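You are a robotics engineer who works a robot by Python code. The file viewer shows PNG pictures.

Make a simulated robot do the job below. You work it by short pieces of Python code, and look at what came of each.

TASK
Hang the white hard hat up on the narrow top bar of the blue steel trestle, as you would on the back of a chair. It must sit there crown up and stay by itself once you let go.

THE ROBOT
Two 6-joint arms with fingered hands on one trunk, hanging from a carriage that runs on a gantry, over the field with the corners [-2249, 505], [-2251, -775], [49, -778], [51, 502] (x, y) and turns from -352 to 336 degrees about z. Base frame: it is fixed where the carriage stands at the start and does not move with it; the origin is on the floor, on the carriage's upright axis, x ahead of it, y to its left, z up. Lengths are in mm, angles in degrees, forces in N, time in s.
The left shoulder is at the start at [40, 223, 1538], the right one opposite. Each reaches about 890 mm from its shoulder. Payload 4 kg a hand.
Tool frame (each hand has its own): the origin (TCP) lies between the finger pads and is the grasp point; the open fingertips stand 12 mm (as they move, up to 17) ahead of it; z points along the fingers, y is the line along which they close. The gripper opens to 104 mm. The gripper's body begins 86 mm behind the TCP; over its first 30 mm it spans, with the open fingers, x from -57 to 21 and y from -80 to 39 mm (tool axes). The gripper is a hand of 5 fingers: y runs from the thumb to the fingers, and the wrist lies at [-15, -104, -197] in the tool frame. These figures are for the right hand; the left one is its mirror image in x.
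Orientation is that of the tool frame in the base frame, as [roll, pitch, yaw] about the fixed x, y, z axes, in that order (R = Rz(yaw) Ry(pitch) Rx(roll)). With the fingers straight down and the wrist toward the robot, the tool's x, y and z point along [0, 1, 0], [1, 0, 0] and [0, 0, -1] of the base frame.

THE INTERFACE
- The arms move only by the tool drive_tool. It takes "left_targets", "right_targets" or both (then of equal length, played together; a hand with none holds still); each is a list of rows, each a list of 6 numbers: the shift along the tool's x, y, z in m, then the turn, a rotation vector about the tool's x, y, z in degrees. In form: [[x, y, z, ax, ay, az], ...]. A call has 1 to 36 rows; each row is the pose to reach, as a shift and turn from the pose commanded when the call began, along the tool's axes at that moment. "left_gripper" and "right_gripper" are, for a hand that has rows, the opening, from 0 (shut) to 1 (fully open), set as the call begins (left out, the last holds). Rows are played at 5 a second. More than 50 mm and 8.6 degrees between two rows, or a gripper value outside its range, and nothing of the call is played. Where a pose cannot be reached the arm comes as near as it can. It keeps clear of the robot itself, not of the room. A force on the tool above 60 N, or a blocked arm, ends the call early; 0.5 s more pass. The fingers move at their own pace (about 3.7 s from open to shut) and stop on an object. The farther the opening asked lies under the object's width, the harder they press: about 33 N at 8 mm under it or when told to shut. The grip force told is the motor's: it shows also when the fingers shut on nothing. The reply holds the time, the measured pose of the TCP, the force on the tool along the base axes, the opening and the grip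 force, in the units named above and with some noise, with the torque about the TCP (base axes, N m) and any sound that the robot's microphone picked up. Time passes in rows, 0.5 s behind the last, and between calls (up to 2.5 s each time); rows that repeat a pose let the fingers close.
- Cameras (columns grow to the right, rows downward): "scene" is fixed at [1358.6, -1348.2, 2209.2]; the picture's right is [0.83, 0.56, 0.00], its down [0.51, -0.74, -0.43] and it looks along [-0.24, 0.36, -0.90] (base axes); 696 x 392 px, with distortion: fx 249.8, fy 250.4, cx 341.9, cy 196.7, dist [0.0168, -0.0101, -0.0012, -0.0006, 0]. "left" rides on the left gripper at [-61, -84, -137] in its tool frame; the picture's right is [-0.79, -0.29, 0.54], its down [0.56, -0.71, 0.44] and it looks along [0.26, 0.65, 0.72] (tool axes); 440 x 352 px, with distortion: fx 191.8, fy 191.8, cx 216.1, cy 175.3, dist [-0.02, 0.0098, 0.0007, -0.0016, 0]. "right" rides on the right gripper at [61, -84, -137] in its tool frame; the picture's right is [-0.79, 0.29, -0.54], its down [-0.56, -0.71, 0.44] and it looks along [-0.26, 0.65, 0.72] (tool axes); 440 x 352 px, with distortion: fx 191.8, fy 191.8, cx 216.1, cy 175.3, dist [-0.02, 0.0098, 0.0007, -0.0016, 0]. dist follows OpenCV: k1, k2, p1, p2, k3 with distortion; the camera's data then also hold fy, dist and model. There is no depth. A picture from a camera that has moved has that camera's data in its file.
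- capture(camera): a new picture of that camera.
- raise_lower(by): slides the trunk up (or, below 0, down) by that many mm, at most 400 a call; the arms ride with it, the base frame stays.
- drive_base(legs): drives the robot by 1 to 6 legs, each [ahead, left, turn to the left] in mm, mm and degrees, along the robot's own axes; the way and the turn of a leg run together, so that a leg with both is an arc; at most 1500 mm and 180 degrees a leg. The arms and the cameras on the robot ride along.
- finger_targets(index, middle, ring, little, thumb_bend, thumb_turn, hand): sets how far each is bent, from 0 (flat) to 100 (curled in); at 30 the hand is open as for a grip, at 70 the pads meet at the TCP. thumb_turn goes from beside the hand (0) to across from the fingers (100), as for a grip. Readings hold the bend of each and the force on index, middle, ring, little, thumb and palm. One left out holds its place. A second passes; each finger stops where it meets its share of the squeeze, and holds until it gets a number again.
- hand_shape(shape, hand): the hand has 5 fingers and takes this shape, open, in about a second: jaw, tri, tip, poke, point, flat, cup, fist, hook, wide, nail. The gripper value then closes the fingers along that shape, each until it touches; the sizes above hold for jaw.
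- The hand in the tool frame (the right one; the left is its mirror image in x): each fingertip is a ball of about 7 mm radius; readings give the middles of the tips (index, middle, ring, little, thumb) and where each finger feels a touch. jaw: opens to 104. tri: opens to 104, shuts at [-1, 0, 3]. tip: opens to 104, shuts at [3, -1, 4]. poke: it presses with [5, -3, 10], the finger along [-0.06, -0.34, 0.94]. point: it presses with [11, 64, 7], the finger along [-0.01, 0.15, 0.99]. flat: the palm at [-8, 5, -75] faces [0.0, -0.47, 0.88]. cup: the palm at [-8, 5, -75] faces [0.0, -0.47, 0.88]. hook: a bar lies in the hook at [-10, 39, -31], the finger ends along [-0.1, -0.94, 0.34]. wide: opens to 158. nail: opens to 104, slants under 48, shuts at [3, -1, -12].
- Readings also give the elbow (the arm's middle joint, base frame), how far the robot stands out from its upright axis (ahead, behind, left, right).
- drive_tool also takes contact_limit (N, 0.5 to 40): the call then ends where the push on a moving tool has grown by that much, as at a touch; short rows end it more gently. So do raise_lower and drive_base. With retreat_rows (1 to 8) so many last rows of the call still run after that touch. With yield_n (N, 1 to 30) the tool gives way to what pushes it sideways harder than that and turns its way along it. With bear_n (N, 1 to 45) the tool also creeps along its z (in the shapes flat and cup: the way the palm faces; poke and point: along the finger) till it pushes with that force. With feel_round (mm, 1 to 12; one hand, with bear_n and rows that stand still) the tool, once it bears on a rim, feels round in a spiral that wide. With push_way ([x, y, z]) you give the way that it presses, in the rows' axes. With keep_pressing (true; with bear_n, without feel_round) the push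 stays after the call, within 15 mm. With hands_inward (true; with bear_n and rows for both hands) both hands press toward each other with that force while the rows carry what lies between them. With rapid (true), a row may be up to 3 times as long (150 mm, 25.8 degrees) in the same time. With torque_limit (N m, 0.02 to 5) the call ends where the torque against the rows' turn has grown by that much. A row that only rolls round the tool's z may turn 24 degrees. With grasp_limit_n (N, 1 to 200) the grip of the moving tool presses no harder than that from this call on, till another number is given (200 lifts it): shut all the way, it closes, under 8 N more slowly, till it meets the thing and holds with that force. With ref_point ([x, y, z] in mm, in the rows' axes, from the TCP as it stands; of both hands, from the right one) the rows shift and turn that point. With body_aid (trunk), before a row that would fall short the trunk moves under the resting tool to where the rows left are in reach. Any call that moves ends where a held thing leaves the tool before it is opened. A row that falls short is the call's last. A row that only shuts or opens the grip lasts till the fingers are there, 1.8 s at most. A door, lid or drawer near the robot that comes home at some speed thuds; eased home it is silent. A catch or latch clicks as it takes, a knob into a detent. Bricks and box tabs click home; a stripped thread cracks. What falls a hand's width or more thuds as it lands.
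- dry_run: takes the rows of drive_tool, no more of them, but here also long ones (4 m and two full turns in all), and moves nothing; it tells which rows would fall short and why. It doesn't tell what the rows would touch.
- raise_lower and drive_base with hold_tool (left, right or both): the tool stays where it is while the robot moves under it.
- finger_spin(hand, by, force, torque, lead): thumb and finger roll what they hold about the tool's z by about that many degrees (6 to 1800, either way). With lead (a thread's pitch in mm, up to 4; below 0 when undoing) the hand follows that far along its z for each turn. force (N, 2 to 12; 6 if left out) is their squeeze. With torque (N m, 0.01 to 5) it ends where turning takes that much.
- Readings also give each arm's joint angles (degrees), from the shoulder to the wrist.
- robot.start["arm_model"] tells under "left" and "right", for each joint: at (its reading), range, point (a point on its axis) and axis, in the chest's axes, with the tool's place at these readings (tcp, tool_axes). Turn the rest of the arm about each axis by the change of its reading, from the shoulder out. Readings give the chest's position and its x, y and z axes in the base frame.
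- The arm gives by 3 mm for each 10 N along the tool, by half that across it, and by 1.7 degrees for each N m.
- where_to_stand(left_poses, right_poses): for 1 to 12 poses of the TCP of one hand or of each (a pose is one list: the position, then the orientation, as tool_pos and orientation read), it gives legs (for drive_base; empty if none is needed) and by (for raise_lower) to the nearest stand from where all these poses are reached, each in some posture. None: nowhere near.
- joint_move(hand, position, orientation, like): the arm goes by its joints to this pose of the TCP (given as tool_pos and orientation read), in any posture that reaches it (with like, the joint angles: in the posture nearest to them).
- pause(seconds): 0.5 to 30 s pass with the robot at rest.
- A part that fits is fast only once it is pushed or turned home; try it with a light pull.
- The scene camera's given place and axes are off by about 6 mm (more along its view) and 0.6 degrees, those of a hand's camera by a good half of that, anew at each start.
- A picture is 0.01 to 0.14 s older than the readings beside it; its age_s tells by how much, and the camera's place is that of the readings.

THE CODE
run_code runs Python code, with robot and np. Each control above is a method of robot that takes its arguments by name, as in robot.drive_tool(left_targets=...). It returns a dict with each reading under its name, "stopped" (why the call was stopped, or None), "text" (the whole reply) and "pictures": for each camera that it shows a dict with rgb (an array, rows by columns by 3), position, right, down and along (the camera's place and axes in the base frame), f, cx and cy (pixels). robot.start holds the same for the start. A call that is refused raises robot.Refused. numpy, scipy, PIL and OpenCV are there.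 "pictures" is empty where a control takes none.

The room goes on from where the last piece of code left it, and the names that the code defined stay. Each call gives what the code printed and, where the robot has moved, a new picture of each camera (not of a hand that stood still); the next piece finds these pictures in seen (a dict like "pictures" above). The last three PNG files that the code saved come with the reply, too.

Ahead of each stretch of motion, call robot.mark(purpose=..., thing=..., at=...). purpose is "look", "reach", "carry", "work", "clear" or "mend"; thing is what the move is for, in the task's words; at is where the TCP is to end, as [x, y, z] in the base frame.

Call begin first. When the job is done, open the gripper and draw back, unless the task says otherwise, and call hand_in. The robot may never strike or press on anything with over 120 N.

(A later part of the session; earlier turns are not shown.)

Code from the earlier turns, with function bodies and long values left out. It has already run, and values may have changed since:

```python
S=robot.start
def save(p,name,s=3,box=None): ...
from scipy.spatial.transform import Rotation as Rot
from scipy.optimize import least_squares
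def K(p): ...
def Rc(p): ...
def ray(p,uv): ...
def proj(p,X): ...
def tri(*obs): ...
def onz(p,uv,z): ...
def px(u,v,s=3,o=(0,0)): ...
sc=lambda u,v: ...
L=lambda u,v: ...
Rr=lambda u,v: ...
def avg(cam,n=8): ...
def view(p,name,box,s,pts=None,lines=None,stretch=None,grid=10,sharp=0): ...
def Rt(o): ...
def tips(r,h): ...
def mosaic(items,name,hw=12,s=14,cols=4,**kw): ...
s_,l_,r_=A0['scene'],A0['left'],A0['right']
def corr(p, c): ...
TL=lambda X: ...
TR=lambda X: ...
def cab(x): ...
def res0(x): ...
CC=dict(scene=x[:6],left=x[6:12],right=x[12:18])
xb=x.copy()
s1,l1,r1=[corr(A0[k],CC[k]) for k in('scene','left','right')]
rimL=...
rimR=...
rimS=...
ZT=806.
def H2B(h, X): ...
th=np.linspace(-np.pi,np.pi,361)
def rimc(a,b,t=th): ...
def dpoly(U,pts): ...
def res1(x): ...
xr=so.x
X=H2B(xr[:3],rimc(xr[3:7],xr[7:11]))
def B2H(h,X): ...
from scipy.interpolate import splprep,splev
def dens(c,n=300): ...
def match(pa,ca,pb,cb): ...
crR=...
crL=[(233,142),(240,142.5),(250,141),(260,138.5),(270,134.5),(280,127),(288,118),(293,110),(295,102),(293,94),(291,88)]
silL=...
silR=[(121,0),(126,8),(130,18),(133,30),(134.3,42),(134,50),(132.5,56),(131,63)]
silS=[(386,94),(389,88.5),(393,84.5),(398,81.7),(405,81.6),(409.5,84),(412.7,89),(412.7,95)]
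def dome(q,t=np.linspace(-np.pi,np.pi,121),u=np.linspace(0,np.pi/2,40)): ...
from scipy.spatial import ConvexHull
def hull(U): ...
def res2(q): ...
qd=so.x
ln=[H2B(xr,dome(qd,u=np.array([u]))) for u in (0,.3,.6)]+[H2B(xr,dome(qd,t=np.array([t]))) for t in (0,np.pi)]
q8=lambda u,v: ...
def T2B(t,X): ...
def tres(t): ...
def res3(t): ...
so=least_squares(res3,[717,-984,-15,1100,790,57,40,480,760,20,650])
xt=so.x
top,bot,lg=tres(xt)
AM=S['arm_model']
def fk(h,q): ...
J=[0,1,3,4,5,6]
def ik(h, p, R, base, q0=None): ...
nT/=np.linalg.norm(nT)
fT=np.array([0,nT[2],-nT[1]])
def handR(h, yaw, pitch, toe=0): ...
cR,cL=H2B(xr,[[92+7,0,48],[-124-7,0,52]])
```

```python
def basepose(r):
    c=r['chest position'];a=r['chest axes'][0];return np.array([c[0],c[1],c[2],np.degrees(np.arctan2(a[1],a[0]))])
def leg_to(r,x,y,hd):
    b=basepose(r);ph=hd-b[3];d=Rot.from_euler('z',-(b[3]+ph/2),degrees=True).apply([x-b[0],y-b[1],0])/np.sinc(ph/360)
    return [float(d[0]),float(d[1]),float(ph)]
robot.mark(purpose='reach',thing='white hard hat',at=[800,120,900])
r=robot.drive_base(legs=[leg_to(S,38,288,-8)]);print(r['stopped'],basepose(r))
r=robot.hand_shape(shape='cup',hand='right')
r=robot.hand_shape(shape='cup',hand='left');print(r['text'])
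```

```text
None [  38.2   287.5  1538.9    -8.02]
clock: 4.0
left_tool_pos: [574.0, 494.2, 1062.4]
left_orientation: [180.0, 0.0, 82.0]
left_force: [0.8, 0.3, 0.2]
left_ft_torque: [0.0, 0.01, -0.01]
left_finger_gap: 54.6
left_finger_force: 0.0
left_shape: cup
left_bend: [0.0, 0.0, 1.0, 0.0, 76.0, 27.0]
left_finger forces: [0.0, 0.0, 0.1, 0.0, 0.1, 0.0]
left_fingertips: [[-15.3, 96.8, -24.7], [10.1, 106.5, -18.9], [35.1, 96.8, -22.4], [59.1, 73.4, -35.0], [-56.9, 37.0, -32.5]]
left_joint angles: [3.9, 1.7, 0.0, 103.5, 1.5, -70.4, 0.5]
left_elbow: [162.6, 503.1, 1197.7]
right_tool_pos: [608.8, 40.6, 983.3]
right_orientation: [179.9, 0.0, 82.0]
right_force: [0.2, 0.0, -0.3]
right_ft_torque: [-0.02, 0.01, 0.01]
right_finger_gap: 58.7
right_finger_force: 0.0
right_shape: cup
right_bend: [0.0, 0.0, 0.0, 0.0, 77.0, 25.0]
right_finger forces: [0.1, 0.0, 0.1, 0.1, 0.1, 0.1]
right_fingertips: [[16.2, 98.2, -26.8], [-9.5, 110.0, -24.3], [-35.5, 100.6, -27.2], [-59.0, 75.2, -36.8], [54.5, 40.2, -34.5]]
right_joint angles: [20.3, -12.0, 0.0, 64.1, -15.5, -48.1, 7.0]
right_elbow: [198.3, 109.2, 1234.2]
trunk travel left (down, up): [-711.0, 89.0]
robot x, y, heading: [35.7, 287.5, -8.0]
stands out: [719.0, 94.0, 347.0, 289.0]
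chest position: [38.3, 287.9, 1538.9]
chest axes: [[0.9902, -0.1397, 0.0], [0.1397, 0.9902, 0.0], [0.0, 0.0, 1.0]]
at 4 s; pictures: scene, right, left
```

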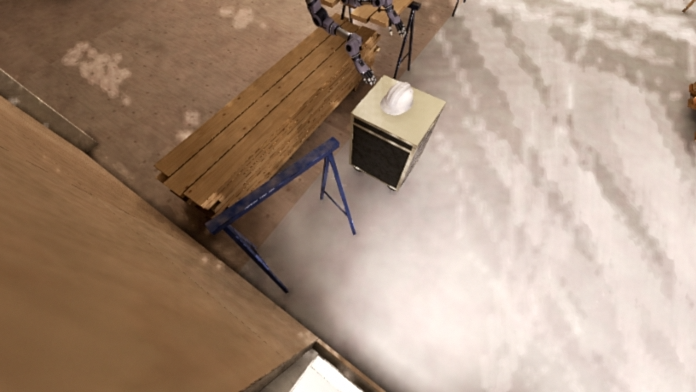

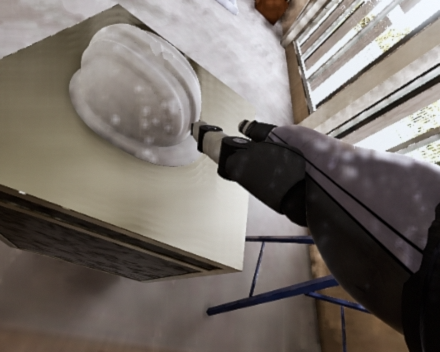

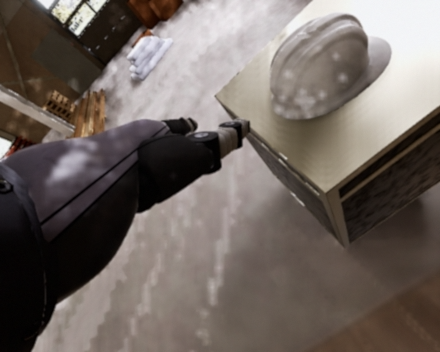

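```python
r=robot.capture(camera='left');print(r['text'])
l2,r2=corr(avg('left',4),CC['left']),corr(avg('right',4),CC['right'])
RIM=rimc(xr[3:7],xr[7:11])
c=cab(xb[18:25]);cabl=np.array([c[k] for k in 'ABCDA'])
view(l2,'l.png',(205,0,405,200),6,lines=ln+[H2B(xr,RIM),cabl[[3,0]]],sharp=1)
view(r2,'r.png',(50,0,260,180),6,lines=ln+[H2B(xr,RIM),cabl[[2,3]]],sharp=1)
view(r2,'r2.png',(190,200,390,352),5,lines=list(lg.values()),sharp=1)
for h in('left','right'):
    t=np.array(r[h+'_fingertips']);print(h,np.c_[t[:,0],(t-[0,5,-75])@fT,(t-[0,5,-75])@nT])
```

```text
taken
Traceback (most recent call last):
  File "code10", line 10, in <module>
    t=np.array(r[h+'_fingertips']);print(h,np.c_[t[:,0],(t-[0,5,-75])@fT,(t-[0,5,-75])@nT])
               ~^^^^^^^^^^^^^^^^^
KeyError: 'left_fingertips'
at 4 s; pictures: l.png, r.png, r2.png
```

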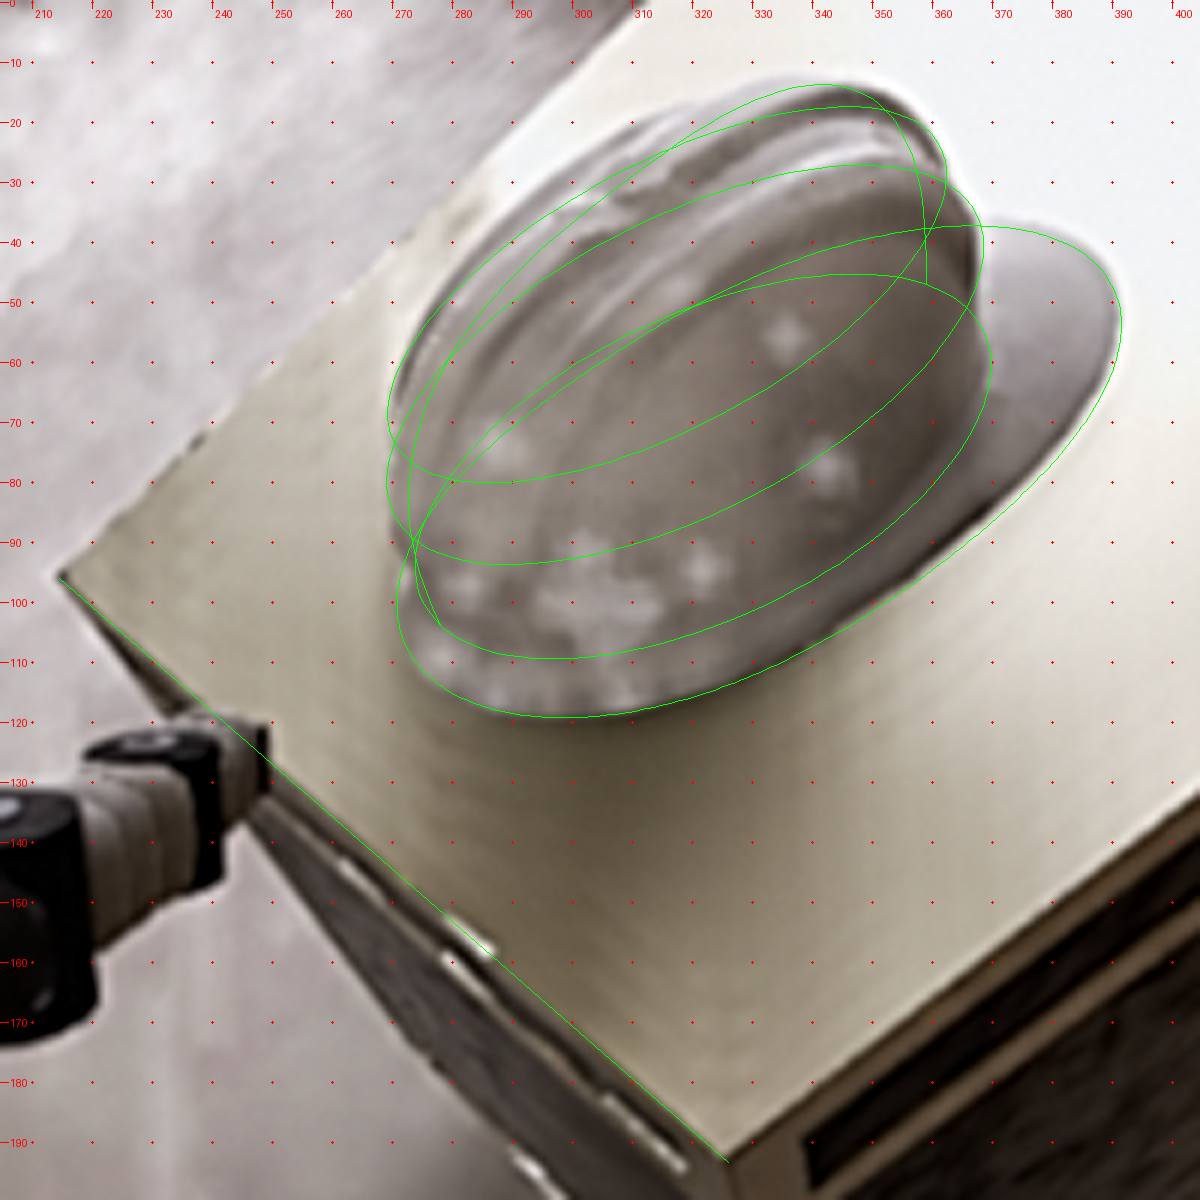

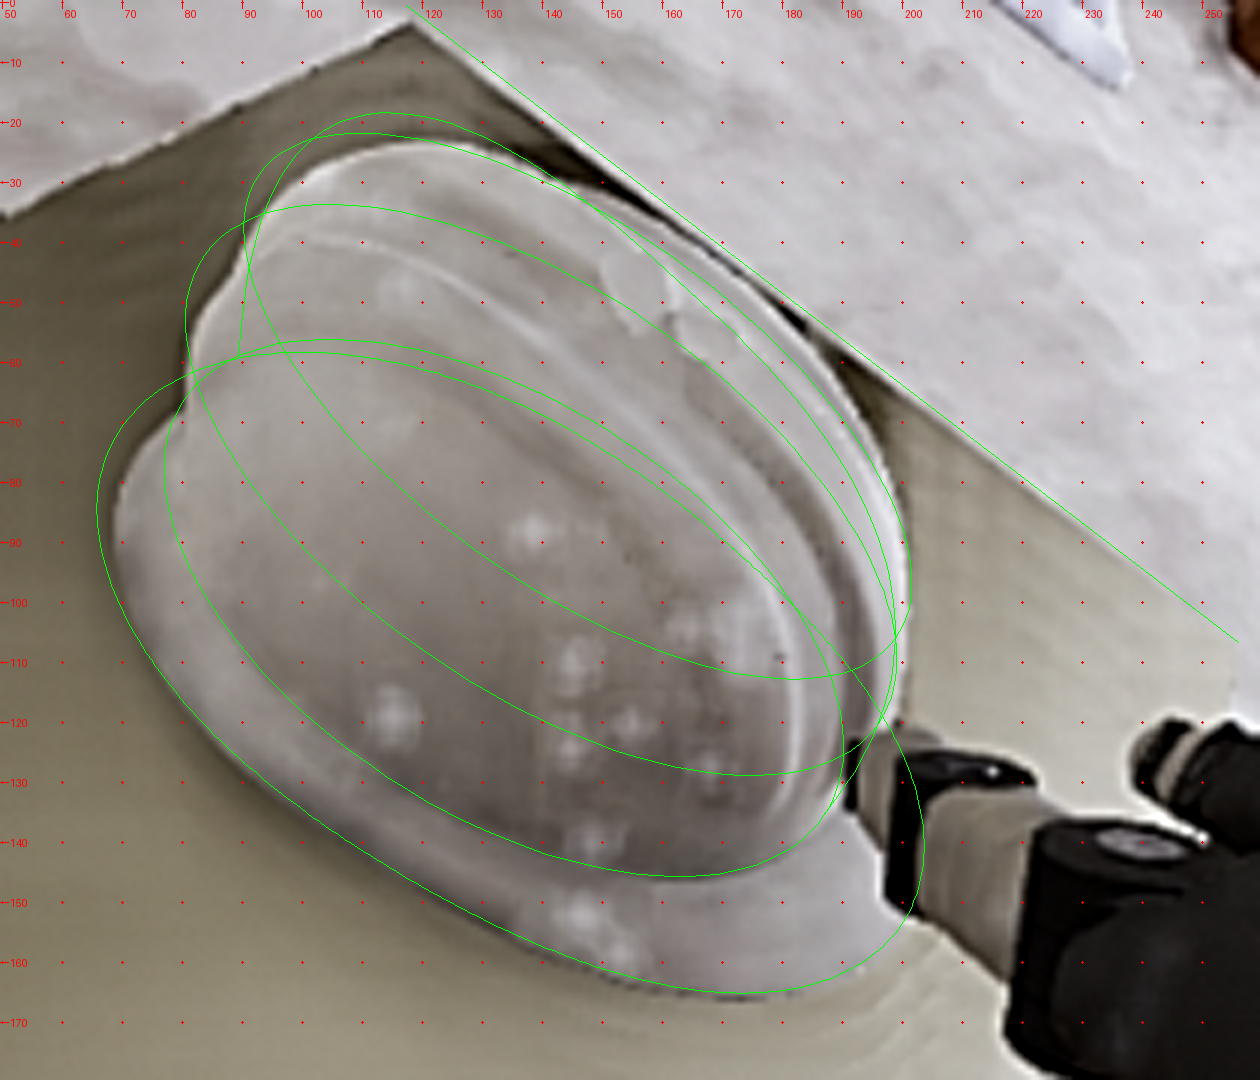

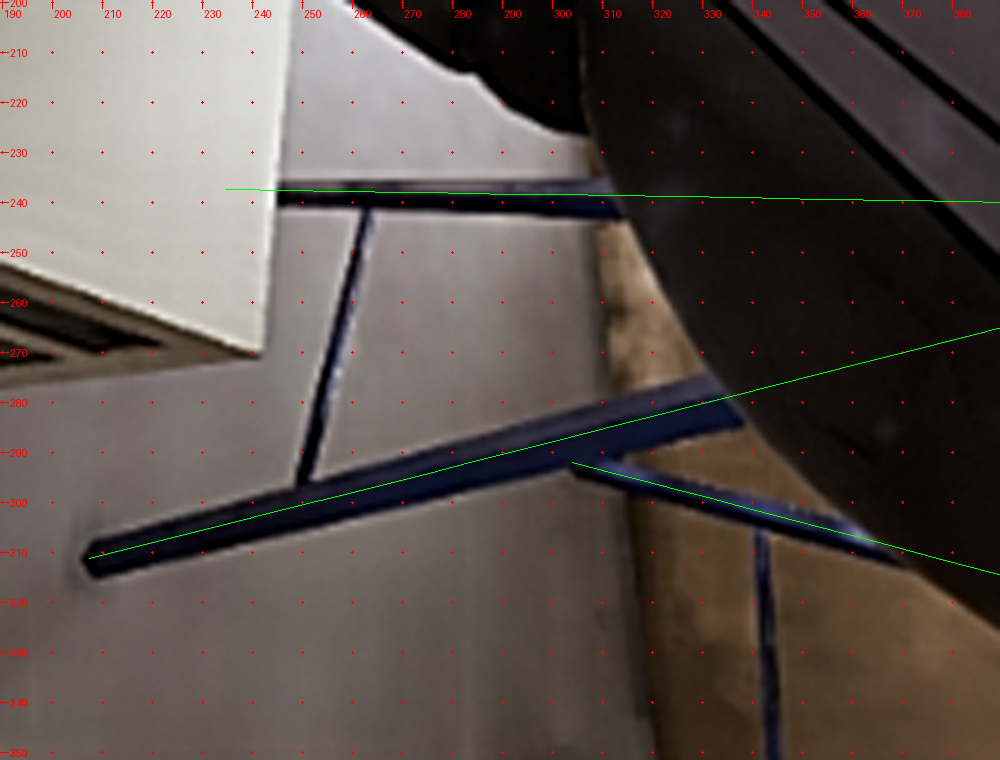

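```python
l2_,r2_=avg('left',2),avg('right',2)
rimL2=[(270.7,100),(272.5,108),(278,114.5),(290,118.5),(300,119),(310,118),(320,115.3),(330,111.3),(340,106.3),(350,100),(360,93),(370,84.3),(380,74),(388,62.5),(391,52),(389,44),(380,37.7),(370,36)]
rimR2=[(80,68),(73,74.5),(69,83),(68.5,91),(72,102),(80,115),(90,126),(100,134.7),(110,142),(120,148.5),(130,154),(140,158.8),(150,162.5),(160,165),(170,166),(180,165.3),(190,162),(197,157)]
silL2=[(270,90),(269.3,80),(270,68),(274,55),(280,44.5),(290,33),(300,25),(310,19.5),(320,16.5),(330,12.5),(340,11.5),(350,14),(358,19.5),(362,26),(366,35),(367.7,43)]
silR2=[(80.5,66),(81,57),(84,50),(89,44),(92,36),(100,27.5),(110,24),(120,23),(130,24.7),(140,28.5),(150,31),(160,36),(170,43),(180,51.5),(190,64.5),(198,82),(201,97),(200,115)]
crR2=[(130,141.5),(140,144.3),(150,146),(160,146.3),(170,145.3),(180,141.5),(187,135)]
def cams(x): return corr(s_,x[0:6]),corr(l_,x[6:12]),corr(r_,x[12:18]),corr(corr(l2_,x[6:12]),x[43:49]),corr(corr(r2_,x[12:18]),x[49:55])
def res4(x):
    s,l,r,la,ra=cams(x);c=cab(x[18:25]);h=x[32:43];X=H2B(h,rimc(h[3:7],h[7:11]))
    O=[(la,c['D'],(214,95.5),.5),(la,c['A'],(325.7,193),.5),(ra,c['D'],(118.3,3.3),.5),(ra,c['B'],(242,270.5),.5),(ra,np.r_[x[25:27],5],(207.3,311.3),1),(ra,np.r_[x[27:29],5],(304.5,293),1)]
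    e=[(proj(p,Y)[0]-uv)/sg for p,Y,uv,sg in O]
    e+=[dpoly(proj(p,X),u)/.7 for p,u in((s,rimS),(l,rimL),(r,rimR),(la,rimL2),(ra,rimR2))]
    return np.r_[res0(x[:32]),np.concatenate(e),x[43:55]/np.tile([.1]*3+[1.]*3,2)]
so=least_squares(res4,np.r_[xb,xr,np.zeros(12)]);x=so.x;print(x[:6],x[6:12],x[12:18],x[18:25],x[25:32],x[32:43],x[43:],np.std(so.fun),sep='\n')
xb=x[:32].copy();xr=x[32:43].copy();CC=dict(scene=x[:6],left=x[6:12],right=x[12:18]);s1,l1,r1,l2,r2=cams(x)
RIM=rimc(xr[3:7],xr[7:11]);print(rimc(xr[3:7],xr[7:11],np.radians(np.arange(0,181,30))))
def res2(q):
    X=H2B(xr,dome(q));C=H2B(xr,dome(q,u=np.array([0.])))
    return np.concatenate([dpoly(hull(proj(p,X)),u) for p,u in((l1,silL),(r1,silR),(s1,silS),(l2,silL2),(r2,silR2))]+[dpoly(proj(p,C),u) for p,u in((l1,crL),(r1,crR),(r2,crR2))])
so=least_squares(res2,qd);qd=so.x;print(qd,np.std(so.fun))
so=least_squares(res3,xt);xt=so.x;print(xt,np.std(so.fun))
Y,e=tri((l1,(235,81.5)),(l2,(304,34)),(r2,(160,49)));print(B2H(xr,Y),e)
ribR2=[(166,60),(173,66),(180,74.5),(186,83),(191,93),(194.5,104),(195,114)]
print(B2H(xr,match(r2,ribR2,l1,[(240,80),(250,75),(260,71.5),(268,70.7),(275,71.5),(282,75),(287,80),(289.5,85)])))
print(B2H(xr,match(r2,[(100,38.5),(110,40),(120,43.5),(130,49),(140,56),(150,64),(160,73),(170,85),(178,99),(182,112)],l1,[(220,114),(224,106),(232,96),(240,90),(250,85),(260,82),(270,81),(278,83),(285,87),(290,93)])))
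t=np.array([[16.2, 98.2, -26.8], [-9.5, 110.0, -24.3], [-35.5, 100.6, -27.2], [-59.0, 75.2, -36.8], [54.5, 40.2, -34.5]]);cupR=t
print(np.c_[t[:,0],(t-[0,5,-75])@fT,(t-[0,5,-75])@nT])
```

```text
[ 0.91  0.21  0.28  0.43 -3.83 -2.69]
[-0.06  0.06  0.33 -1.86  1.76 -3.28]
[ 0.04 -0.01  0.26 -0.72 -0.97  0.22]
[899.93 119.11  -0.11 554.38 505.59 805.42 120.6 ]
[  579.49  -551.11   847.06 -1411.54    -3.01   -65.55     6.64]
[ 860.77  156.76 -100.62  127.49   15.41    0.99    0.08   -0.99    0.18    0.43   -0.56]
[-0.05  0.02  0.07  0.38  0.5   0.2   0.09 -0.02  0.01  0.28 -0.71 -0.97]
0.4379127840555402
[[ 143.98    0.     -0.93]
 [ 117.05   67.58   -0.61]
 [  59.38  102.85   -0.55]
 [   0.    112.16   -1.42]
 [ -60.37  104.57   -1.85]
 [-117.05   67.58   -0.93]
 [-141.99    0.     -0.19]]
[-15.55 111.75  98.3   14.88 118.07   2.9   -0.01] 0.8228776441127754
[ 712.47 -982.67  -14.94 1092.73  796.77   55.15   33.67  481.19  760.44    4.45  678.61] 0.7945137050569039
[[-18.67   1.65 132.68]] [array([-0.6,  0.5]), array([ 0.3, -0.4]), array([0.7, 0.5])]
[[ 22.04 -78.35 172.59]
 [ 22.15 -42.39 150.99]
 [ 33.22 -30.21 140.38]
 [ 44.99 -19.28 128.89]
 [ 59.25 -14.87 117.51]
 [ 73.49  -8.61 100.37]
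 [ 84.2   -8.19  83.49]]
[[  27.76 -208.68  233.78]
 [ -76.02  -38.91  113.11]
 [  22.49 -191.57  224.9 ]
 [ -67.95  -26.44  110.94]
 [  17.14 -170.9   213.2 ]
 [ -67.83    4.77   93.24]
 [  13.12 -147.76  199.13]
 [ -78.7    69.08   51.18]
 [  11.47 -122.85  183.15]
 [-110.7   207.76  -43.26]
 [  13.45  -97.97  166.34]
 [-211.94  609.97 -322.25]
 [  18.07  -68.9   145.69]
 [  31.69  -49.63  127.32]
 [  50.04  -40.07  109.4 ]
 [  66.03  -38.5    91.96]]
[[ 16.2  104.92  -1.39]
 [ -9.5  116.5   -4.75]
 [-35.5  106.85  -2.87]
 [-59.    79.92   0.62]
 [ 54.5   50.13  19.14]]
at 4 s; pictures: none, as the robot has not moved
```

```python
from scipy.spatial.transform import Slerp
from scipy.spatial import cKDTree
CMD={'left':(np.array([574.0,494.2,1062.4]),Rt([180,0,82])),'right':(np.array([608.8,40.6,983.3]),Rt([180,0,82]))}
for z in(1300,1240,1220,1200):
    print(z,[(h,)+tuple(np.round(v) for v in ik(h,*CMD[h],np.array([38,288,z,-8]))[:2]) for h in CMD])
HY=xr[2]+90
cup={'right':cupR,'left':cupR*[-1,1,1]}
def grasp(h,gap,up=0,pitch=45):
    R=handR(h,HY,pitch);m=cup[h][:4].mean(0);xh=(95+7+gap) if h=='right' else (-126-7-gap)
    zc=38+(R@(m-cup[h][2]))[2]
    return H2B(xr,[xh,0,zc+up])[0]-R@m,R
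tree=cKDTree(H2B(xr,dome(qd,t=np.linspace(-np.pi,np.pi,361),u=np.linspace(0,1,150)**1.4*np.pi/2*.999)))
for h in CMD:
    p,R=grasp(h,5);T=p+cup[h]@R.T;print(h,p,B2H(xr,T),tree.query(T)[0]-7,ik(h,p,R,np.array([38,288,1230,-8]))[:2])
def rows(cur,poses):
    p0,R0=cur;return [[float(v) for v in np.r_[R0.T@(p-p0)/1000,np.degrees(Rot.from_matrix(R0.T@R).as_rotvec())]] for p,R in poses]
def path(h,cur,goal,n,via=None,ref=None):
    ref=cup[h][1] if ref is None else ref
    a=cur[0]+cur[1]@ref;b=goal[0]+goal[1]@ref;c=(a+b)/2 if via is None else b+via
    sl=Slerp([0,1],Rot.from_matrix([cur[1],goal[1]]));out=[]
    for i in range(1,n+1):
        u=i/n;u=.5*u+.5*(1-np.cos(np.pi*u))/2;R=sl(min(u,1)).as_matrix()
        out.append(((1-u)**2*a+2*u*(1-u)*c+u*u*b-R@ref,R))
    return out
for h in CMD:
    ps=path(h,CMD[h],grasp(h,25,20),16,via=np.array([-20,-25 if h=='right' else 40,90]));q=None
    for p,R in ps:
        T=p+cup[h]@R.T;q,e,_=ik(h,p,R,np.array([38,288,1230,-8]),q);print(h,p.round(),q.round(),round(e,1),(tree.query(T)[0]-7).min().round())
```

```text
1300 [('left', array([  26.,    2.,    0.,  125.,    3., -114.,    2.]), np.float64(0.0)), ('right', array([ 29., -18.,   0.,  96., -18., -88.,  -2.]), np.float64(0.0))]
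1240 [('left', array([  30.,    4.,    0.,  128.,    4., -115.,    3.]), np.float64(23.0)), ('right', array([ 35., -19.,   0.,  98., -19., -96.,  -3.]), np.float64(0.0))]
1220 [('left', array([  31.,   14.,    0.,  131.,   21., -115.,   14.]), np.float64(31.0)), ('right', array([ 38., -19.,   0.,  99., -19., -99.,  -3.]), np.float64(0.0))]
1200 [('left', array([  36.,   -6.,    0.,  127.,  -13., -115.,   -8.]), np.float64(40.0)), ('right', array([  40.,  -19.,    0.,   99.,  -19., -102.,   -3.]), np.float64(0.0))]
left [839.02 229.41 922.79] [[-137.29   29.01   75.92]
 [-140.65   19.03   49.56]
 [-138.78   -6.19   38.  ]
 [-135.28  -41.85   40.42]
 [-116.76   17.35  141.74]] [12.16  9.09  4.96 10.13 27.38] (array([ 60.07,  -8.59,   0.  ,  32.75,  24.26, -50.38,  74.38]), np.float64(1.6176410976087634e-12))
right [819.88 127.41 922.79] [[106.29  29.01  75.92]
 [109.65  19.03  49.56]
 [107.78  -6.19  38.  ]
 [104.28 -41.85  40.42]
 [ 85.76  17.35 141.74]] [12.89  9.43  5.17 10.36 29.03] (array([ 54.22, -10.86,   0.  ,  42.64,  15.73, -51.62,  83.71]), np.float64(3.298505551452556e-13))
left [ 588.  480. 1055.] [  34.   -1.    0.  124.   -1. -115.    3.] 20.8 294.0
left [ 605.  462. 1047.] [  36.   -2.    0.  118.   -1. -115.    6.] 12.2 272.0
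left [ 625.  442. 1037.] [  39.   -3.    0.  112.    0. -115.   12.] 1.3 247.0
left [ 647.  419. 1027.] [  40.   -5.    0.  106.    1. -111.   17.] 0.0 220.0
left [ 671.  396. 1016.] [  41.   -6.    0.  100.    2. -107.   24.] 0.0 192.0
left [ 695.  372. 1006.] [  43.   -7.    0.   93.    3. -102.   30.] 0.0 165.0
left [719. 349. 996.] [ 45.  -7.   0.  86.   5. -96.  37.] 0.0 140.0
left [741. 328. 986.] [ 47.  -8.   0.  79.   7. -91.  44.] 0.0 117.0
left [762. 309. 978.] [ 49.  -8.   0.  72.  10. -85.  50.] 0.0 97.0
left [781. 292. 971.] [ 51.  -8.   0.  66.  12. -80.  56.] 0.0 80.0
left [798. 279. 964.] [ 53.  -8.   0.  59.  14. -74.  61.] 0.0 67.0
left [811. 268. 958.] [ 55.  -7.   0.  54.  17. -69.  65.] 0.0 55.0
left [823. 261. 953.] [ 56.  -7.   0.  49.  19. -65.  69.] 0.0 46.0
left [831. 255. 949.] [ 57.  -7.   0.  44.  21. -61.  71.] 0.0 38.0
left [838. 251. 946.] [ 58.  -7.   0.  41.  23. -58.  74.] 0.0 31.0
left [843. 249. 943.] [ 59.  -7.   0.  38.  25. -55.  75.] 0.0 26.0
right [618.  44. 982.] [ 37. -18.   0.  97. -17. -97.   1.] 0.0 140.0
right [630.  49. 980.] [ 39. -17.   0.  94. -15. -96.   6.] 0.0 132.0
right [644.  55. 977.] [ 40. -16.   0.  91. -13. -95.  12.] 0.0 123.0
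right [659.  61. 975.] [ 41. -15.   0.  88. -10. -93.  18.] 0.0 114.0
right [676.  68. 973.] [ 43. -14.   0.  84.  -7. -91.  25.] 0.0 105.0
right [694.  75. 970.] [ 45. -14.   0.  80.  -4. -89.  32.] 0.0 95.0
right [712.  82. 968.] [ 46. -13.   0.  76.  -1. -86.  40.] 0.0 87.0
right [730.  89. 965.] [ 48. -12.   0.  71.   2. -82.  47.] 0.0 78.0
right [746.  94. 963.] [ 49. -11.   0.  67.   4. -79.  53.] 0.0 70.0
right [762.  99. 960.] [ 50. -11.   0.  63.   7. -75.  59.] 0.0 63.0
right [776. 102. 958.] [ 51. -10.   0.  60.   9. -71.  65.] 0.0 57.0
right [788. 105. 955.] [ 52. -10.   0.  57.  11. -67.  70.] 0.0 50.0
right [798. 106. 951.] [ 53. -10.   0.  54.  13. -64.  75.] 0.0 44.0
right [805. 107. 948.] [ 53.  -9.   0.  51.  15. -61.  78.] 0.0 37.0
right [812. 108. 945.] [ 53.  -9.   0.  49.  16. -59.  81.] 0.0 31.0
right [816. 108. 943.] [ 54.  -9.   0.  48.  17. -56.  84.] 0.0 27.0
at 4 s; pictures: none, as the robot has not moved
```

```python
def brief(r):
    print('stopped',r['stopped'],'clock',r['clock'],'base',basepose(r))
    for h in('left','right'):
        print(h,r[h+'_tool_pos'],r[h+'_orientation'],'F',r[h+'_force'],'T',r[h+'_ft_torque'],'\n  bend',r[h+'_bend'],'ff',r[h+'_finger forces'],'q',r[h+'_joint angles'])
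def cur(r,h): return np.array(r[h+'_tool_pos']),Rt(r[h+'_orientation'])
robot.mark(purpose='reach',thing='white hard hat',at=[820,127,923])
r=robot.raise_lower(by=-220,hold_tool='both');brief(r)
PS={h:path(h,cur(r,h),grasp(h,20,115),14,via=np.array([-50,-10 if h=='right' else 60,55])) for h in CMD}
RW={h+'_targets':rows(cur(r,h),PS[h]) for h in CMD}
d=robot.dry_run(**RW);print(d['text'])
```

```text
stopped None clock 4.5 base [  38.3   287.9  1538.9    -8.03]
left [573.9, 494.2, 1062.4] [180.0, 0.0, 82.0] F [0.1, -1.0, -0.2] T [0.0, -0.01, -0.01] 
  bend [0.0, 0.0, 0.0, 0.0, 77.0, 25.0] ff [0.0, 0.1, 0.0, 0.0, 0.0, 0.0] q [3.9, 1.7, 0.0, 103.5, 1.6, -70.4, 0.4]
right [608.8, 40.6, 983.4] [179.9, 0.0, 82.0] F [1.0, -0.2, 0.0] T [-0.01, 0.01, 0.02] 
  bend [0.0, 0.0, 0.0, 0.0, 77.0, 25.0] ff [0.0, 0.0, 0.0, 0.1, 0.1, 0.1] q [20.3, -12.0, 0.0, 64.1, -15.5, -48.1, 7.0]
left hand would fall short: row 9, 10, 11, 12, 13, 14 (row 9: the arm is stretched; short by 6.0 mm and 1.0 degrees; the last pose is in reach with the trunk moved by -200.0 mm; with body_aid the robot looks for a place from which the rows are in reach)
right hand would fall short: row 9, 10, 11, 12, 13, 14 (row 9: the arm is stretched; short by 17.0 mm and 6.0 degrees; the last pose is in reach with the trunk moved by -150.0 mm; with body_aid the robot looks for a place from which the rows are in reach)
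left fingertips at the last pose, as now bent (base frame): [[918.0, 303.0, 997.0], [908.0, 306.0, 971.0], [883.0, 310.0, 959.0], [848.0, 311.0, 962.0], [902.0, 284.0, 1063.0]]
right fingertips at the last pose, as now bent (base frame): [[866.0, 32.0, 996.0], [856.0, 31.0, 969.0], [832.0, 36.0, 959.0], [797.0, 48.0, 961.0], [858.0, 54.0, 1062.0]]
at 5 s; pictures: scene, left
```

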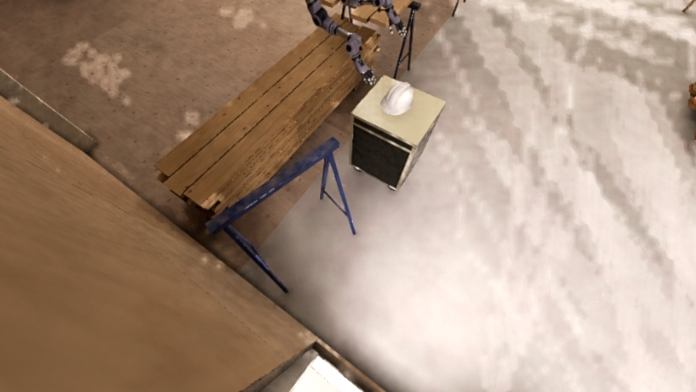

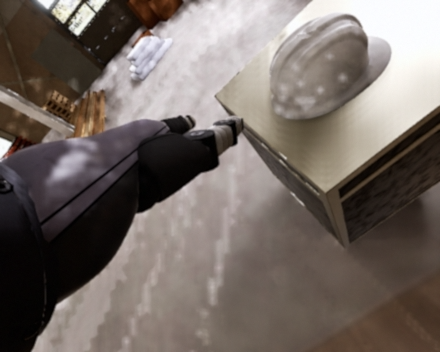

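```python
print(r['text'])
```

```text
clock: 4.5
left_tool_pos: [573.9, 494.2, 1062.4]
left_orientation: [180.0, 0.0, 82.0]
left_force: [0.1, -1.0, -0.2]
left_ft_torque: [0.0, -0.01, -0.01]
left_finger_gap: 59.7
left_finger_force: 0.1
left_shape: cup
left_bend: [0.0, 0.0, 0.0, 0.0, 77.0, 25.0]
left_finger forces: [0.0, 0.1, 0.0, 0.0, 0.0, 0.0]
left_fingertips: [[-16.6, 99.6, -28.8], [9.7, 110.0, -23.5], [36.5, 101.4, -28.3], [58.8, 74.4, -36.5], [-54.2, 40.1, -35.3]]
left_joint angles: [3.9, 1.7, 0.0, 103.5, 1.6, -70.4, 0.4]
left_elbow: [162.6, 503.1, 1197.7]
right_tool_pos: [608.8, 40.6, 983.4]
right_orientation: [179.9, 0.0, 82.0]
right_force: [1.0, -0.2, 0.0]
right_ft_torque: [-0.01, 0.01, 0.02]
right_finger_gap: 58.7
right_finger_force: 0.1
right_shape: cup
right_bend: [0.0, 0.0, 0.0, 0.0, 77.0, 25.0]
right_finger forces: [0.0, 0.0, 0.0, 0.1, 0.1, 0.1]
right_fingertips: [[16.2, 98.2, -26.8], [-9.5, 110.0, -24.3], [-35.5, 100.6, -27.2], [-59.0, 75.2, -36.8], [54.5, 40.2, -34.5]]
right_joint angles: [20.3, -12.0, 0.0, 64.1, -15.5, -48.1, 7.0]
right_elbow: [198.3, 109.2, 1234.2]
right hand out of reach, approached as far as the arm can: row 1
trunk travel left (down, up): [-709.0, 91.0]
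robot x, y, heading: [35.7, 287.5, -8.0]
stands out: [719.0, 94.0, 347.0, 289.0]
chest position: [38.3, 287.9, 1538.9]
chest axes: [[0.9902, -0.1397, 0.0], [0.1397, 0.9902, 0.0], [0.0, 0.0, 1.0]]
at 5 s; pictures: none, as the robot has not moved
```

```python
UP=325
PS={h:path(h,cur(r,h),grasp(h,20,UP),14) for h in CMD}
RW={h+'_targets':rows(cur(r,h),PS[h]) for h in CMD}
d=robot.dry_run(**{h+'_targets':rows(cur(r,h),PS[h]+[grasp(h,g,UP) for g in(10,0,-10)]) for h in CMD});print(d['text'])
for h in CMD:
    a=np.diff(np.vstack([np.zeros(6),RW[h+'_targets']]),axis=0);print(np.linalg.norm(a[:,:3],axis=1).max()*1000,np.linalg.norm(a[:,3:],axis=1).max(),ik(h,*grasp(h,5,UP),basepose(r))[0])
```

```text
every row is in reach
left fingertips at the last pose, as now bent (base frame): [[912.0, 273.0, 1207.0], [903.0, 277.0, 1181.0], [878.0, 281.0, 1169.0], [842.0, 282.0, 1172.0], [896.0, 254.0, 1273.0]]
right fingertips at the last pose, as now bent (base frame): [[872.0, 61.0, 1206.0], [862.0, 60.0, 1179.0], [837.0, 65.0, 1169.0], [803.0, 77.0, 1171.0], [864.0, 83.0, 1272.0]]
38.61853111222987 8.19445999775922 [ 59.19  -8.76   0.    37.22  22.87 -53.65  76.31]
32.98111152067888 8.478085529778717 [ 54.16 -11.1    0.    45.54  14.9  -54.33  84.82]
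at 5 s; pictures: scene
```

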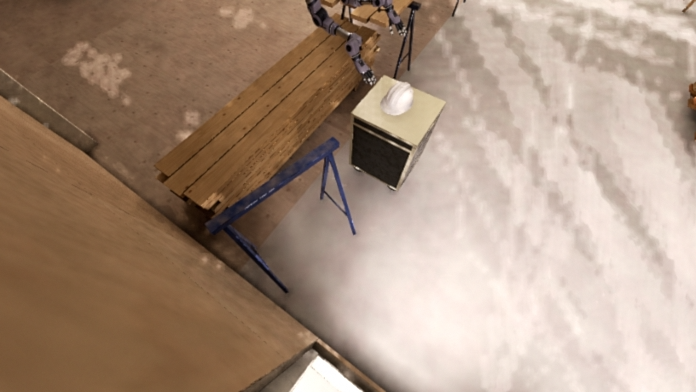

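```python
robot.mark(purpose='reach',thing='white hard hat',at=[820,127,923])
PS={h:path(h,cur(r,h),grasp(h,22,UP+10),15) for h in CMD}
r=robot.drive_tool(**{h+'_targets':rows(cur(r,h),PS[h]) for h in CMD});brief(r)
err=max(np.linalg.norm(cur(r,h)[0]-PS[h][-1][0]) for h in CMD);print(err)
if r['stopped'] is None and err<6:
    r=robot.raise_lower(by=-UP);print(r['text'])
    l3,r3=corr(avg('left',3),CC['left']),corr(avg('right',3),CC['right'])
    ln=[H2B(xr,dome(qd,u=np.array([u]))) for u in (0,.2)]+[H2B(xr,dome(qd,t=np.array([t]))) for t in (0,np.pi)]+[H2B(xr,RIM)]
    T=np.vstack([tips(r,h) for h in CMD]);print(B2H(xr,T))
    view(l3,'l.png',(0,0,440,352),3,lines=ln,pts=T,grid=20);view(r3,'r.png',(0,0,440,352),3,lines=ln,pts=T,grid=20)
```

```text
stopped None clock 8.1 base [  38.2   287.9  1538.8    -8.03]
left [842.0, 247.7, 1258.3] [-118.0, 44.8, 169.4] F [-0.2, 0.1, 0.5] T [0.0, -0.01, -0.02] 
  bend [0.0, 0.0, 0.0, 0.0, 77.0, 25.0] ff [0.1, 0.0, 0.1, 0.1, 0.0, 0.0] q [59.0, -7.2, 0.0, 40.0, 23.9, -56.6, 76.3]
right [816.2, 110.7, 1257.1] [-118.4, -44.8, -10.3] F [-0.5, -0.2, -0.1] T [-0.01, 0.0, -0.04] 
  bend [0.0, 0.0, 0.0, 0.0, 77.0, 25.0] ff [0.0, 0.1, 0.1, 0.0, 0.0, 0.0] q [53.9, -9.6, 0.0, 48.5, 16.0, -57.4, 84.4]
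1.6683999629240964
clock: 12.3
left_tool_pos: [842.6, 247.0, 934.2]
left_orientation: [-118.1, 44.9, 169.4]
left_force: [-0.8, -1.1, -0.4]
left_ft_torque: [-0.03, -0.01, 0.0]
left_finger_gap: 59.7
left_finger_force: 0.0
left_shape: cup
left_bend: [0.0, 0.0, 0.0, 0.0, 77.0, 25.0]
left_finger forces: [0.1, 0.0, 0.0, 0.0, 0.1, 0.0]
left_fingertips: [[-16.6, 99.6, -28.8], [9.7, 110.0, -23.5], [36.5, 101.4, -28.3], [58.8, 74.4, -36.5], [-54.2, 40.1, -35.3]]
left_joint angles: [59.1, -7.2, 0.0, 40.3, 23.7, -56.9, 76.5]
left_elbow: [409.9, 416.9, 1062.4]
right_tool_pos: [815.7, 111.8, 931.6]
right_orientation: [-118.6, -44.8, -10.1]
right_force: [0.1, 0.5, -1.0]
right_ft_torque: [0.02, 0.0, -0.02]
right_finger_gap: 58.7
right_finger_force: 0.1
right_shape: cup
right_bend: [0.0, 0.0, 0.0, 0.0, 77.0, 25.0]
right_finger forces: [0.0, 0.1, 0.0, 0.0, 0.1, 0.0]
right_fingertips: [[16.2, 98.2, -26.8], [-9.5, 110.0, -24.3], [-35.5, 100.6, -27.2], [-59.0, 75.2, -36.8], [54.5, 40.2, -34.5]]
right_joint angles: [53.9, -9.6, 0.0, 48.9, 15.9, -57.8, 84.5]
right_elbow: [345.3, 78.7, 1036.1]
trunk travel left (down, up): [-384.0, 416.0]
robot x, y, heading: [35.7, 287.5, -8.0]
stands out: [880.0, 94.0, 285.0, 287.0]
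chest position: [38.8, 288.4, 1212.4]
chest axes: [[0.9902, -0.1397, 0.0001], [0.1397, 0.9902, 0.0], [-0.0001, 0.0, 1.0]]
[[-157.69   29.68   87.29]
 [-157.9    19.29   60.46]
 [-158.08   -6.65   48.52]
 [-152.58  -41.98   52.38]
 [-135.39   17.11  153.18]
 [ 122.46   27.85   84.94]
 [ 126.     17.79   58.63]
 [ 124.28   -7.47   47.15]
 [ 120.88  -43.13   49.68]
 [ 101.56   16.35  150.68]]
at 12 s; pictures: scene, right, left, l.png, r.png
```

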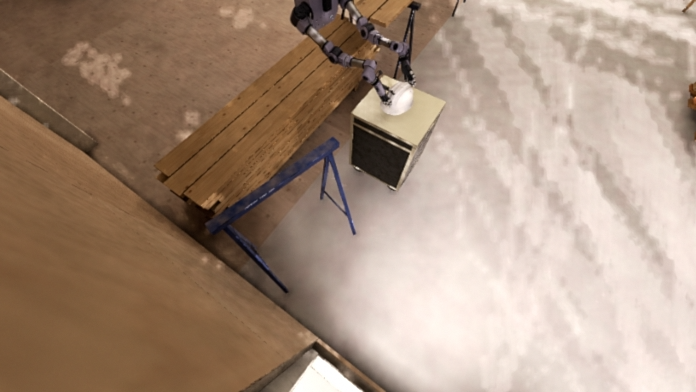

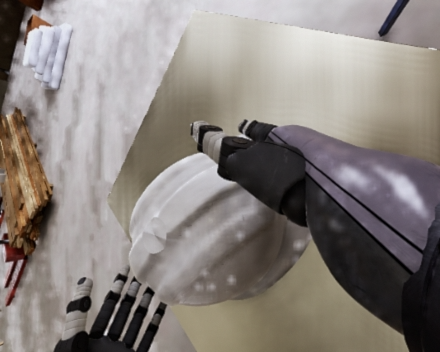

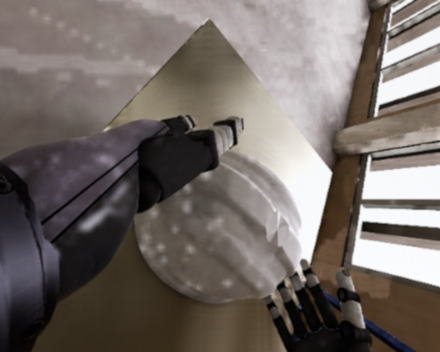

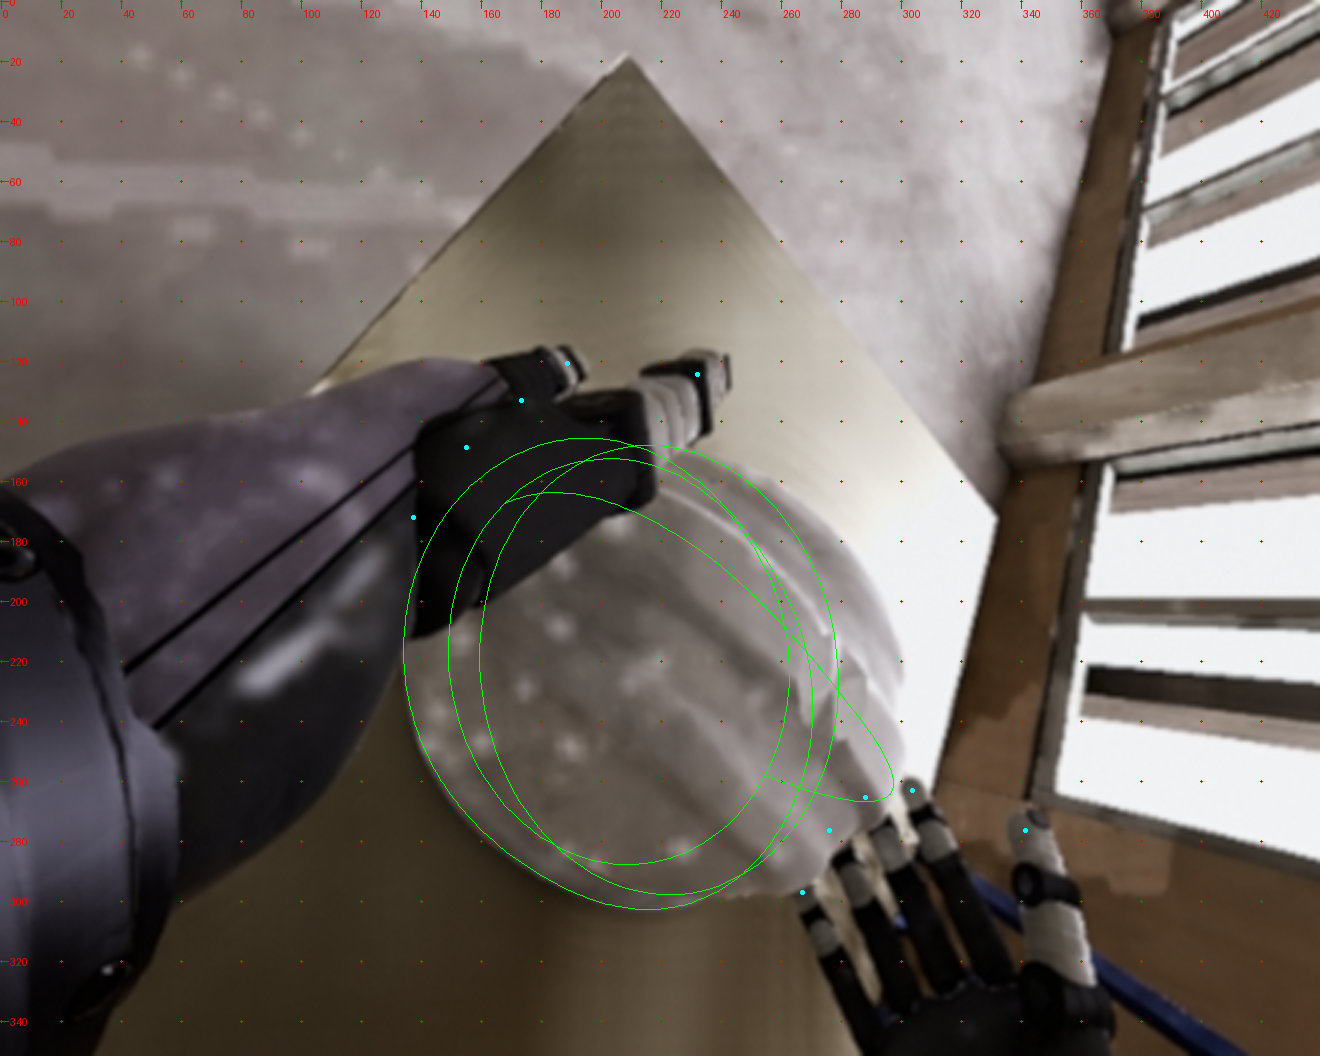

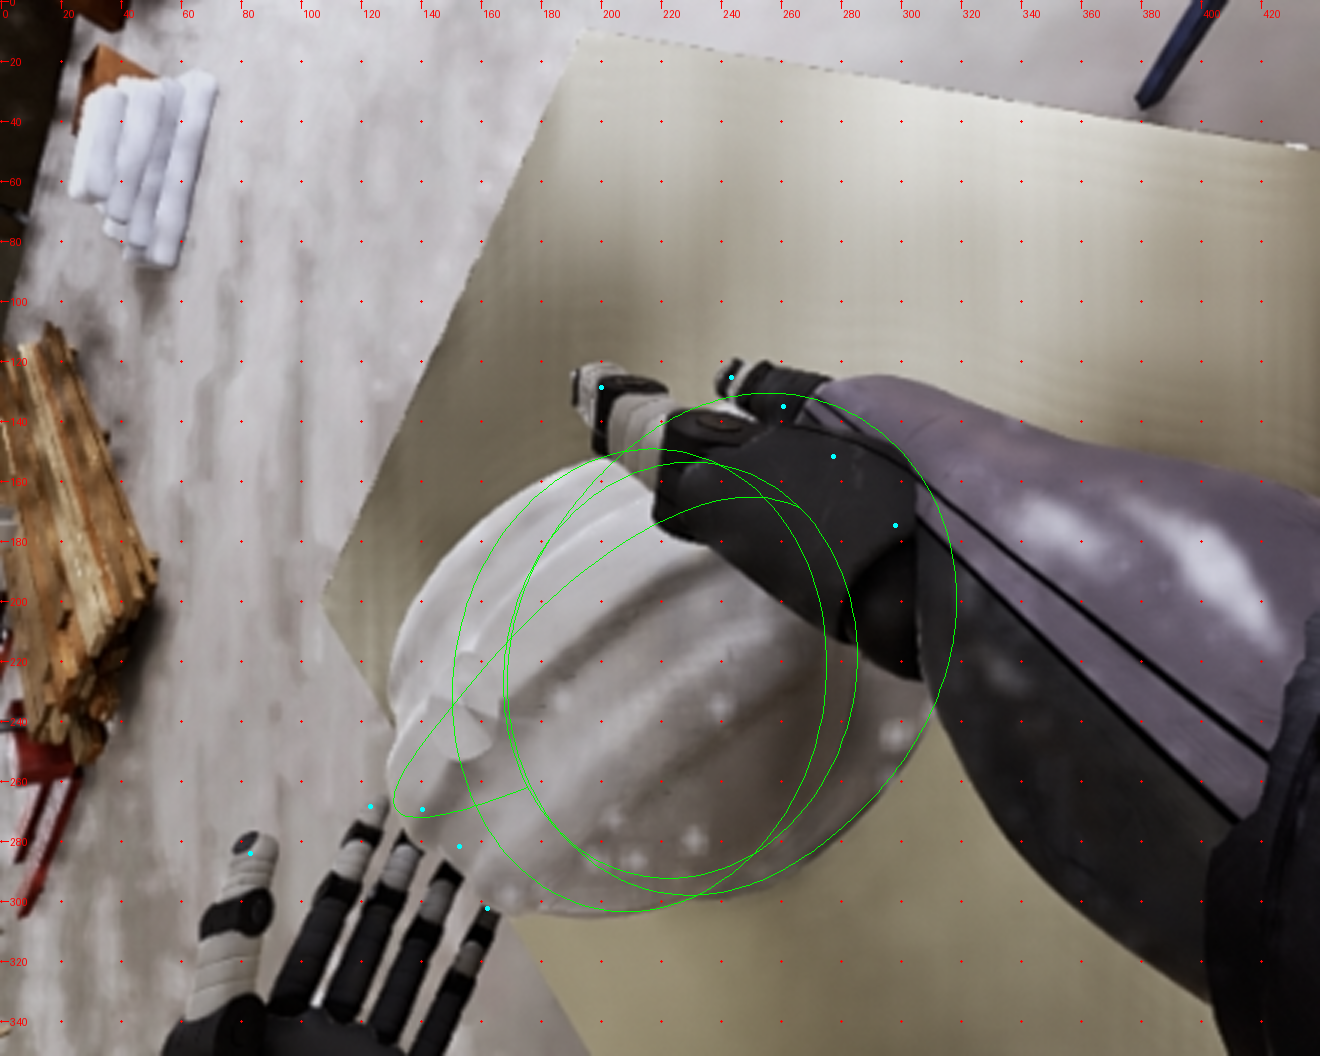

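```python
robot.mark(purpose='reach',thing='white hard hat',at=[820,127,923])
CMD={h:PS[h][-1] for h in CMD}
def go(PS,**kw):
    global r
    r=robot.drive_tool(**{h+'_targets':rows(CMD[h],PS[h]) for h in PS},**kw)
    for h in PS: CMD[h]=PS[h][-1]
    return r
go({h:[grasp(h,g,u) for g,u in((15,4),(8,0),(4,-1))] for h in CMD});brief(r)
if r['stopped'] is None:
    go({h:[CMD[h]]*8 for h in CMD},left_gripper=0.3,right_gripper=0.3,grasp_limit_n=18);print(r['text'])
T=np.vstack([tips(r,h) for h in CMD]);print(np.c_[B2H(xr,T),tree.query(T)[0]-7])
```

```text
Traceback (most recent call last):
  File "code17", line 9, in <module>
    go({h:[grasp(h,g,u) for g,u in((15,4),(8,0),(4,-1))] for h in CMD});brief(r)
    ~~^^^^^^^^^^^^^^^^^^^^^^^^^^^^^^^^^^^^^^^^^^^^^^^^^^^^^^^^^^^^^^^^^
  File "code17", line 6, in go
    r=robot.drive_tool(**{h+'_targets':rows(CMD[h],PS[h]) for h in PS},**kw)
Refused: row 1 steps farther than a row can; nothing moved
at 12 s; pictures: scene
```

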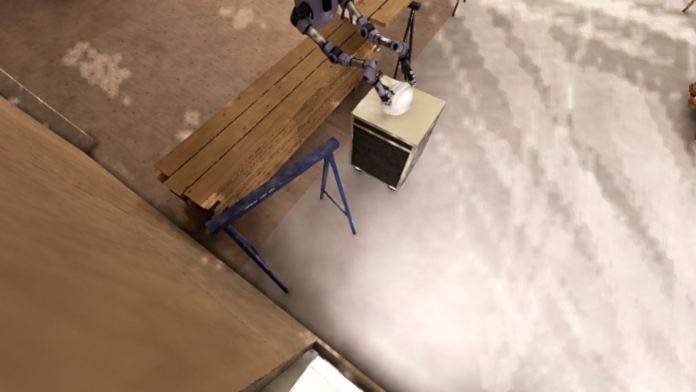

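```python
robot.mark(purpose='reach',thing='white hard hat',at=[820,127,923])
CMD={h:cur(r,h) for h in CMD}
go({h:[grasp(h,g,u) for g,u in((15,4),(8,0),(4,-1))] for h in CMD});brief(r)
if r['stopped'] is None:
    go({h:[CMD[h]]*8 for h in CMD},left_gripper=0.3,right_gripper=0.3,grasp_limit_n=18);print(r['text'])
T=np.vstack([tips(r,h) for h in CMD]);print(np.c_[B2H(xr,T),tree.query(T)[0]-7])
```

```text
stopped None clock 13.2 base [  38.8   288.3  1212.4    -8.03]
left [838.6, 228.4, 921.5] [-118.1, 44.9, 169.4] F [0.9, -1.3, 0.0] T [-0.01, 0.03, 0.0] 
  bend [0.0, 0.0, 0.0, 0.0, 77.0, 25.0] ff [0.0, 0.0, 0.0, 0.1, 0.1, 0.0] q [59.2, -8.9, 0.0, 37.3, 22.7, -53.8, 76.6]
right [821.0, 126.5, 922.1] [-117.6, -44.9, -11.3] F [0.2, 0.3, -0.2] T [-0.03, 0.01, 0.0] 
  bend [0.0, 0.0, 0.0, 0.0, 77.0, 25.0] ff [0.0, 0.0, 0.0, 0.0, 0.1, 0.0] q [54.5, -11.1, 0.0, 45.2, 15.0, -54.2, 85.3]
clock: 19.9
left_tool_pos: [839.9, 232.8, 919.3]
left_orientation: [-119.6, 44.7, 169.1]
left_force: [1.2, 8.7, -0.8]
left_mean force: [1.29, 6.47, -1.1]
left_ft_torque: [0.46, -0.02, 0.29]
left_finger_gap: 43.9
left_finger_force: 18.3
left_shape: cup
left_bend: [9.0, 4.0, 3.0, 16.0, 82.0, 25.0]
left_finger forces: [0.0, 6.0, 2.6, 0.0, 0.0, 0.1]
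left_fingertips: [[-14.7, 85.2, -12.7], [9.9, 99.9, -12.1], [35.0, 93.5, -19.3], [56.6, 64.0, -25.3], [-45.5, 46.0, -38.5]]
left_touch: [-, [11.8, 96.3, -9.4], [34.8, 91.1, -14.4], -, -]
left_joint angles: [59.0, -8.9, 0.0, 37.7, 20.9, -53.9, 77.5]
left_elbow: [404.6, 407.7, 1061.4]
right_tool_pos: [821.1, 122.6, 920.8]
right_orientation: [-119.4, -44.9, -10.4]
right_force: [-1.0, -8.3, -1.9]
right_mean force: [-1.2, -6.46, -1.5]
right_ft_torque: [-0.45, 0.15, -0.32]
right_finger_gap: 40.0
right_finger_force: 18.2
right_shape: cup
right_bend: [9.0, 8.0, 7.0, 14.0, 82.0, 25.0]
right_finger forces: [0.0, 4.2, 4.1, 0.0, 0.0, 0.1]
right_fingertips: [[14.0, 85.1, -11.5], [-10.0, 94.6, -7.5], [-33.1, 89.8, -15.5], [-57.3, 65.3, -26.4], [45.1, 46.7, -37.6]]
right_touch: [-, [-10.8, 91.0, -4.1], [-33.7, 87.2, -12.1], -, -]
right_joint angles: [54.2, -11.1, 0.0, 45.6, 13.4, -54.4, 85.7]
right_elbow: [344.0, 87.2, 1039.6]
left joints allow a turn about the tool's z of: [50.0, -10.0]
right joints allow a turn about the tool's z of: [20.0, -50.0]
trunk travel left (down, up): [-384.0, 416.0]
robot x, y, heading: [35.7, 287.5, -8.0]
stands out: [873.0, 94.0, 286.0, 288.0]
chest position: [38.4, 288.4, 1212.4]
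chest axes: [[0.9902, -0.1397, -0.0003], [0.1397, 0.9902, 0.0], [0.0003, -0.0001, 1.0]]
[[-123.73   23.87   75.44   -1.97]
 [-130.51   15.62   48.84   -1.5 ]
 [-133.73   -8.63   37.67    0.12]
 [-124.54  -44.15   42.82    1.56]
 [-126.86   12.84  130.39   25.28]
 [  92.46   25.78   76.16   -0.73]
 [  93.67   16.01   51.97   -6.08]
 [  98.37   -6.06   41.41   -3.94]
 [  95.98  -42.05   43.24    3.07]
 [  96.39   15.17  130.89   27.86]]
at 20 s; pictures: scene, right, left
```

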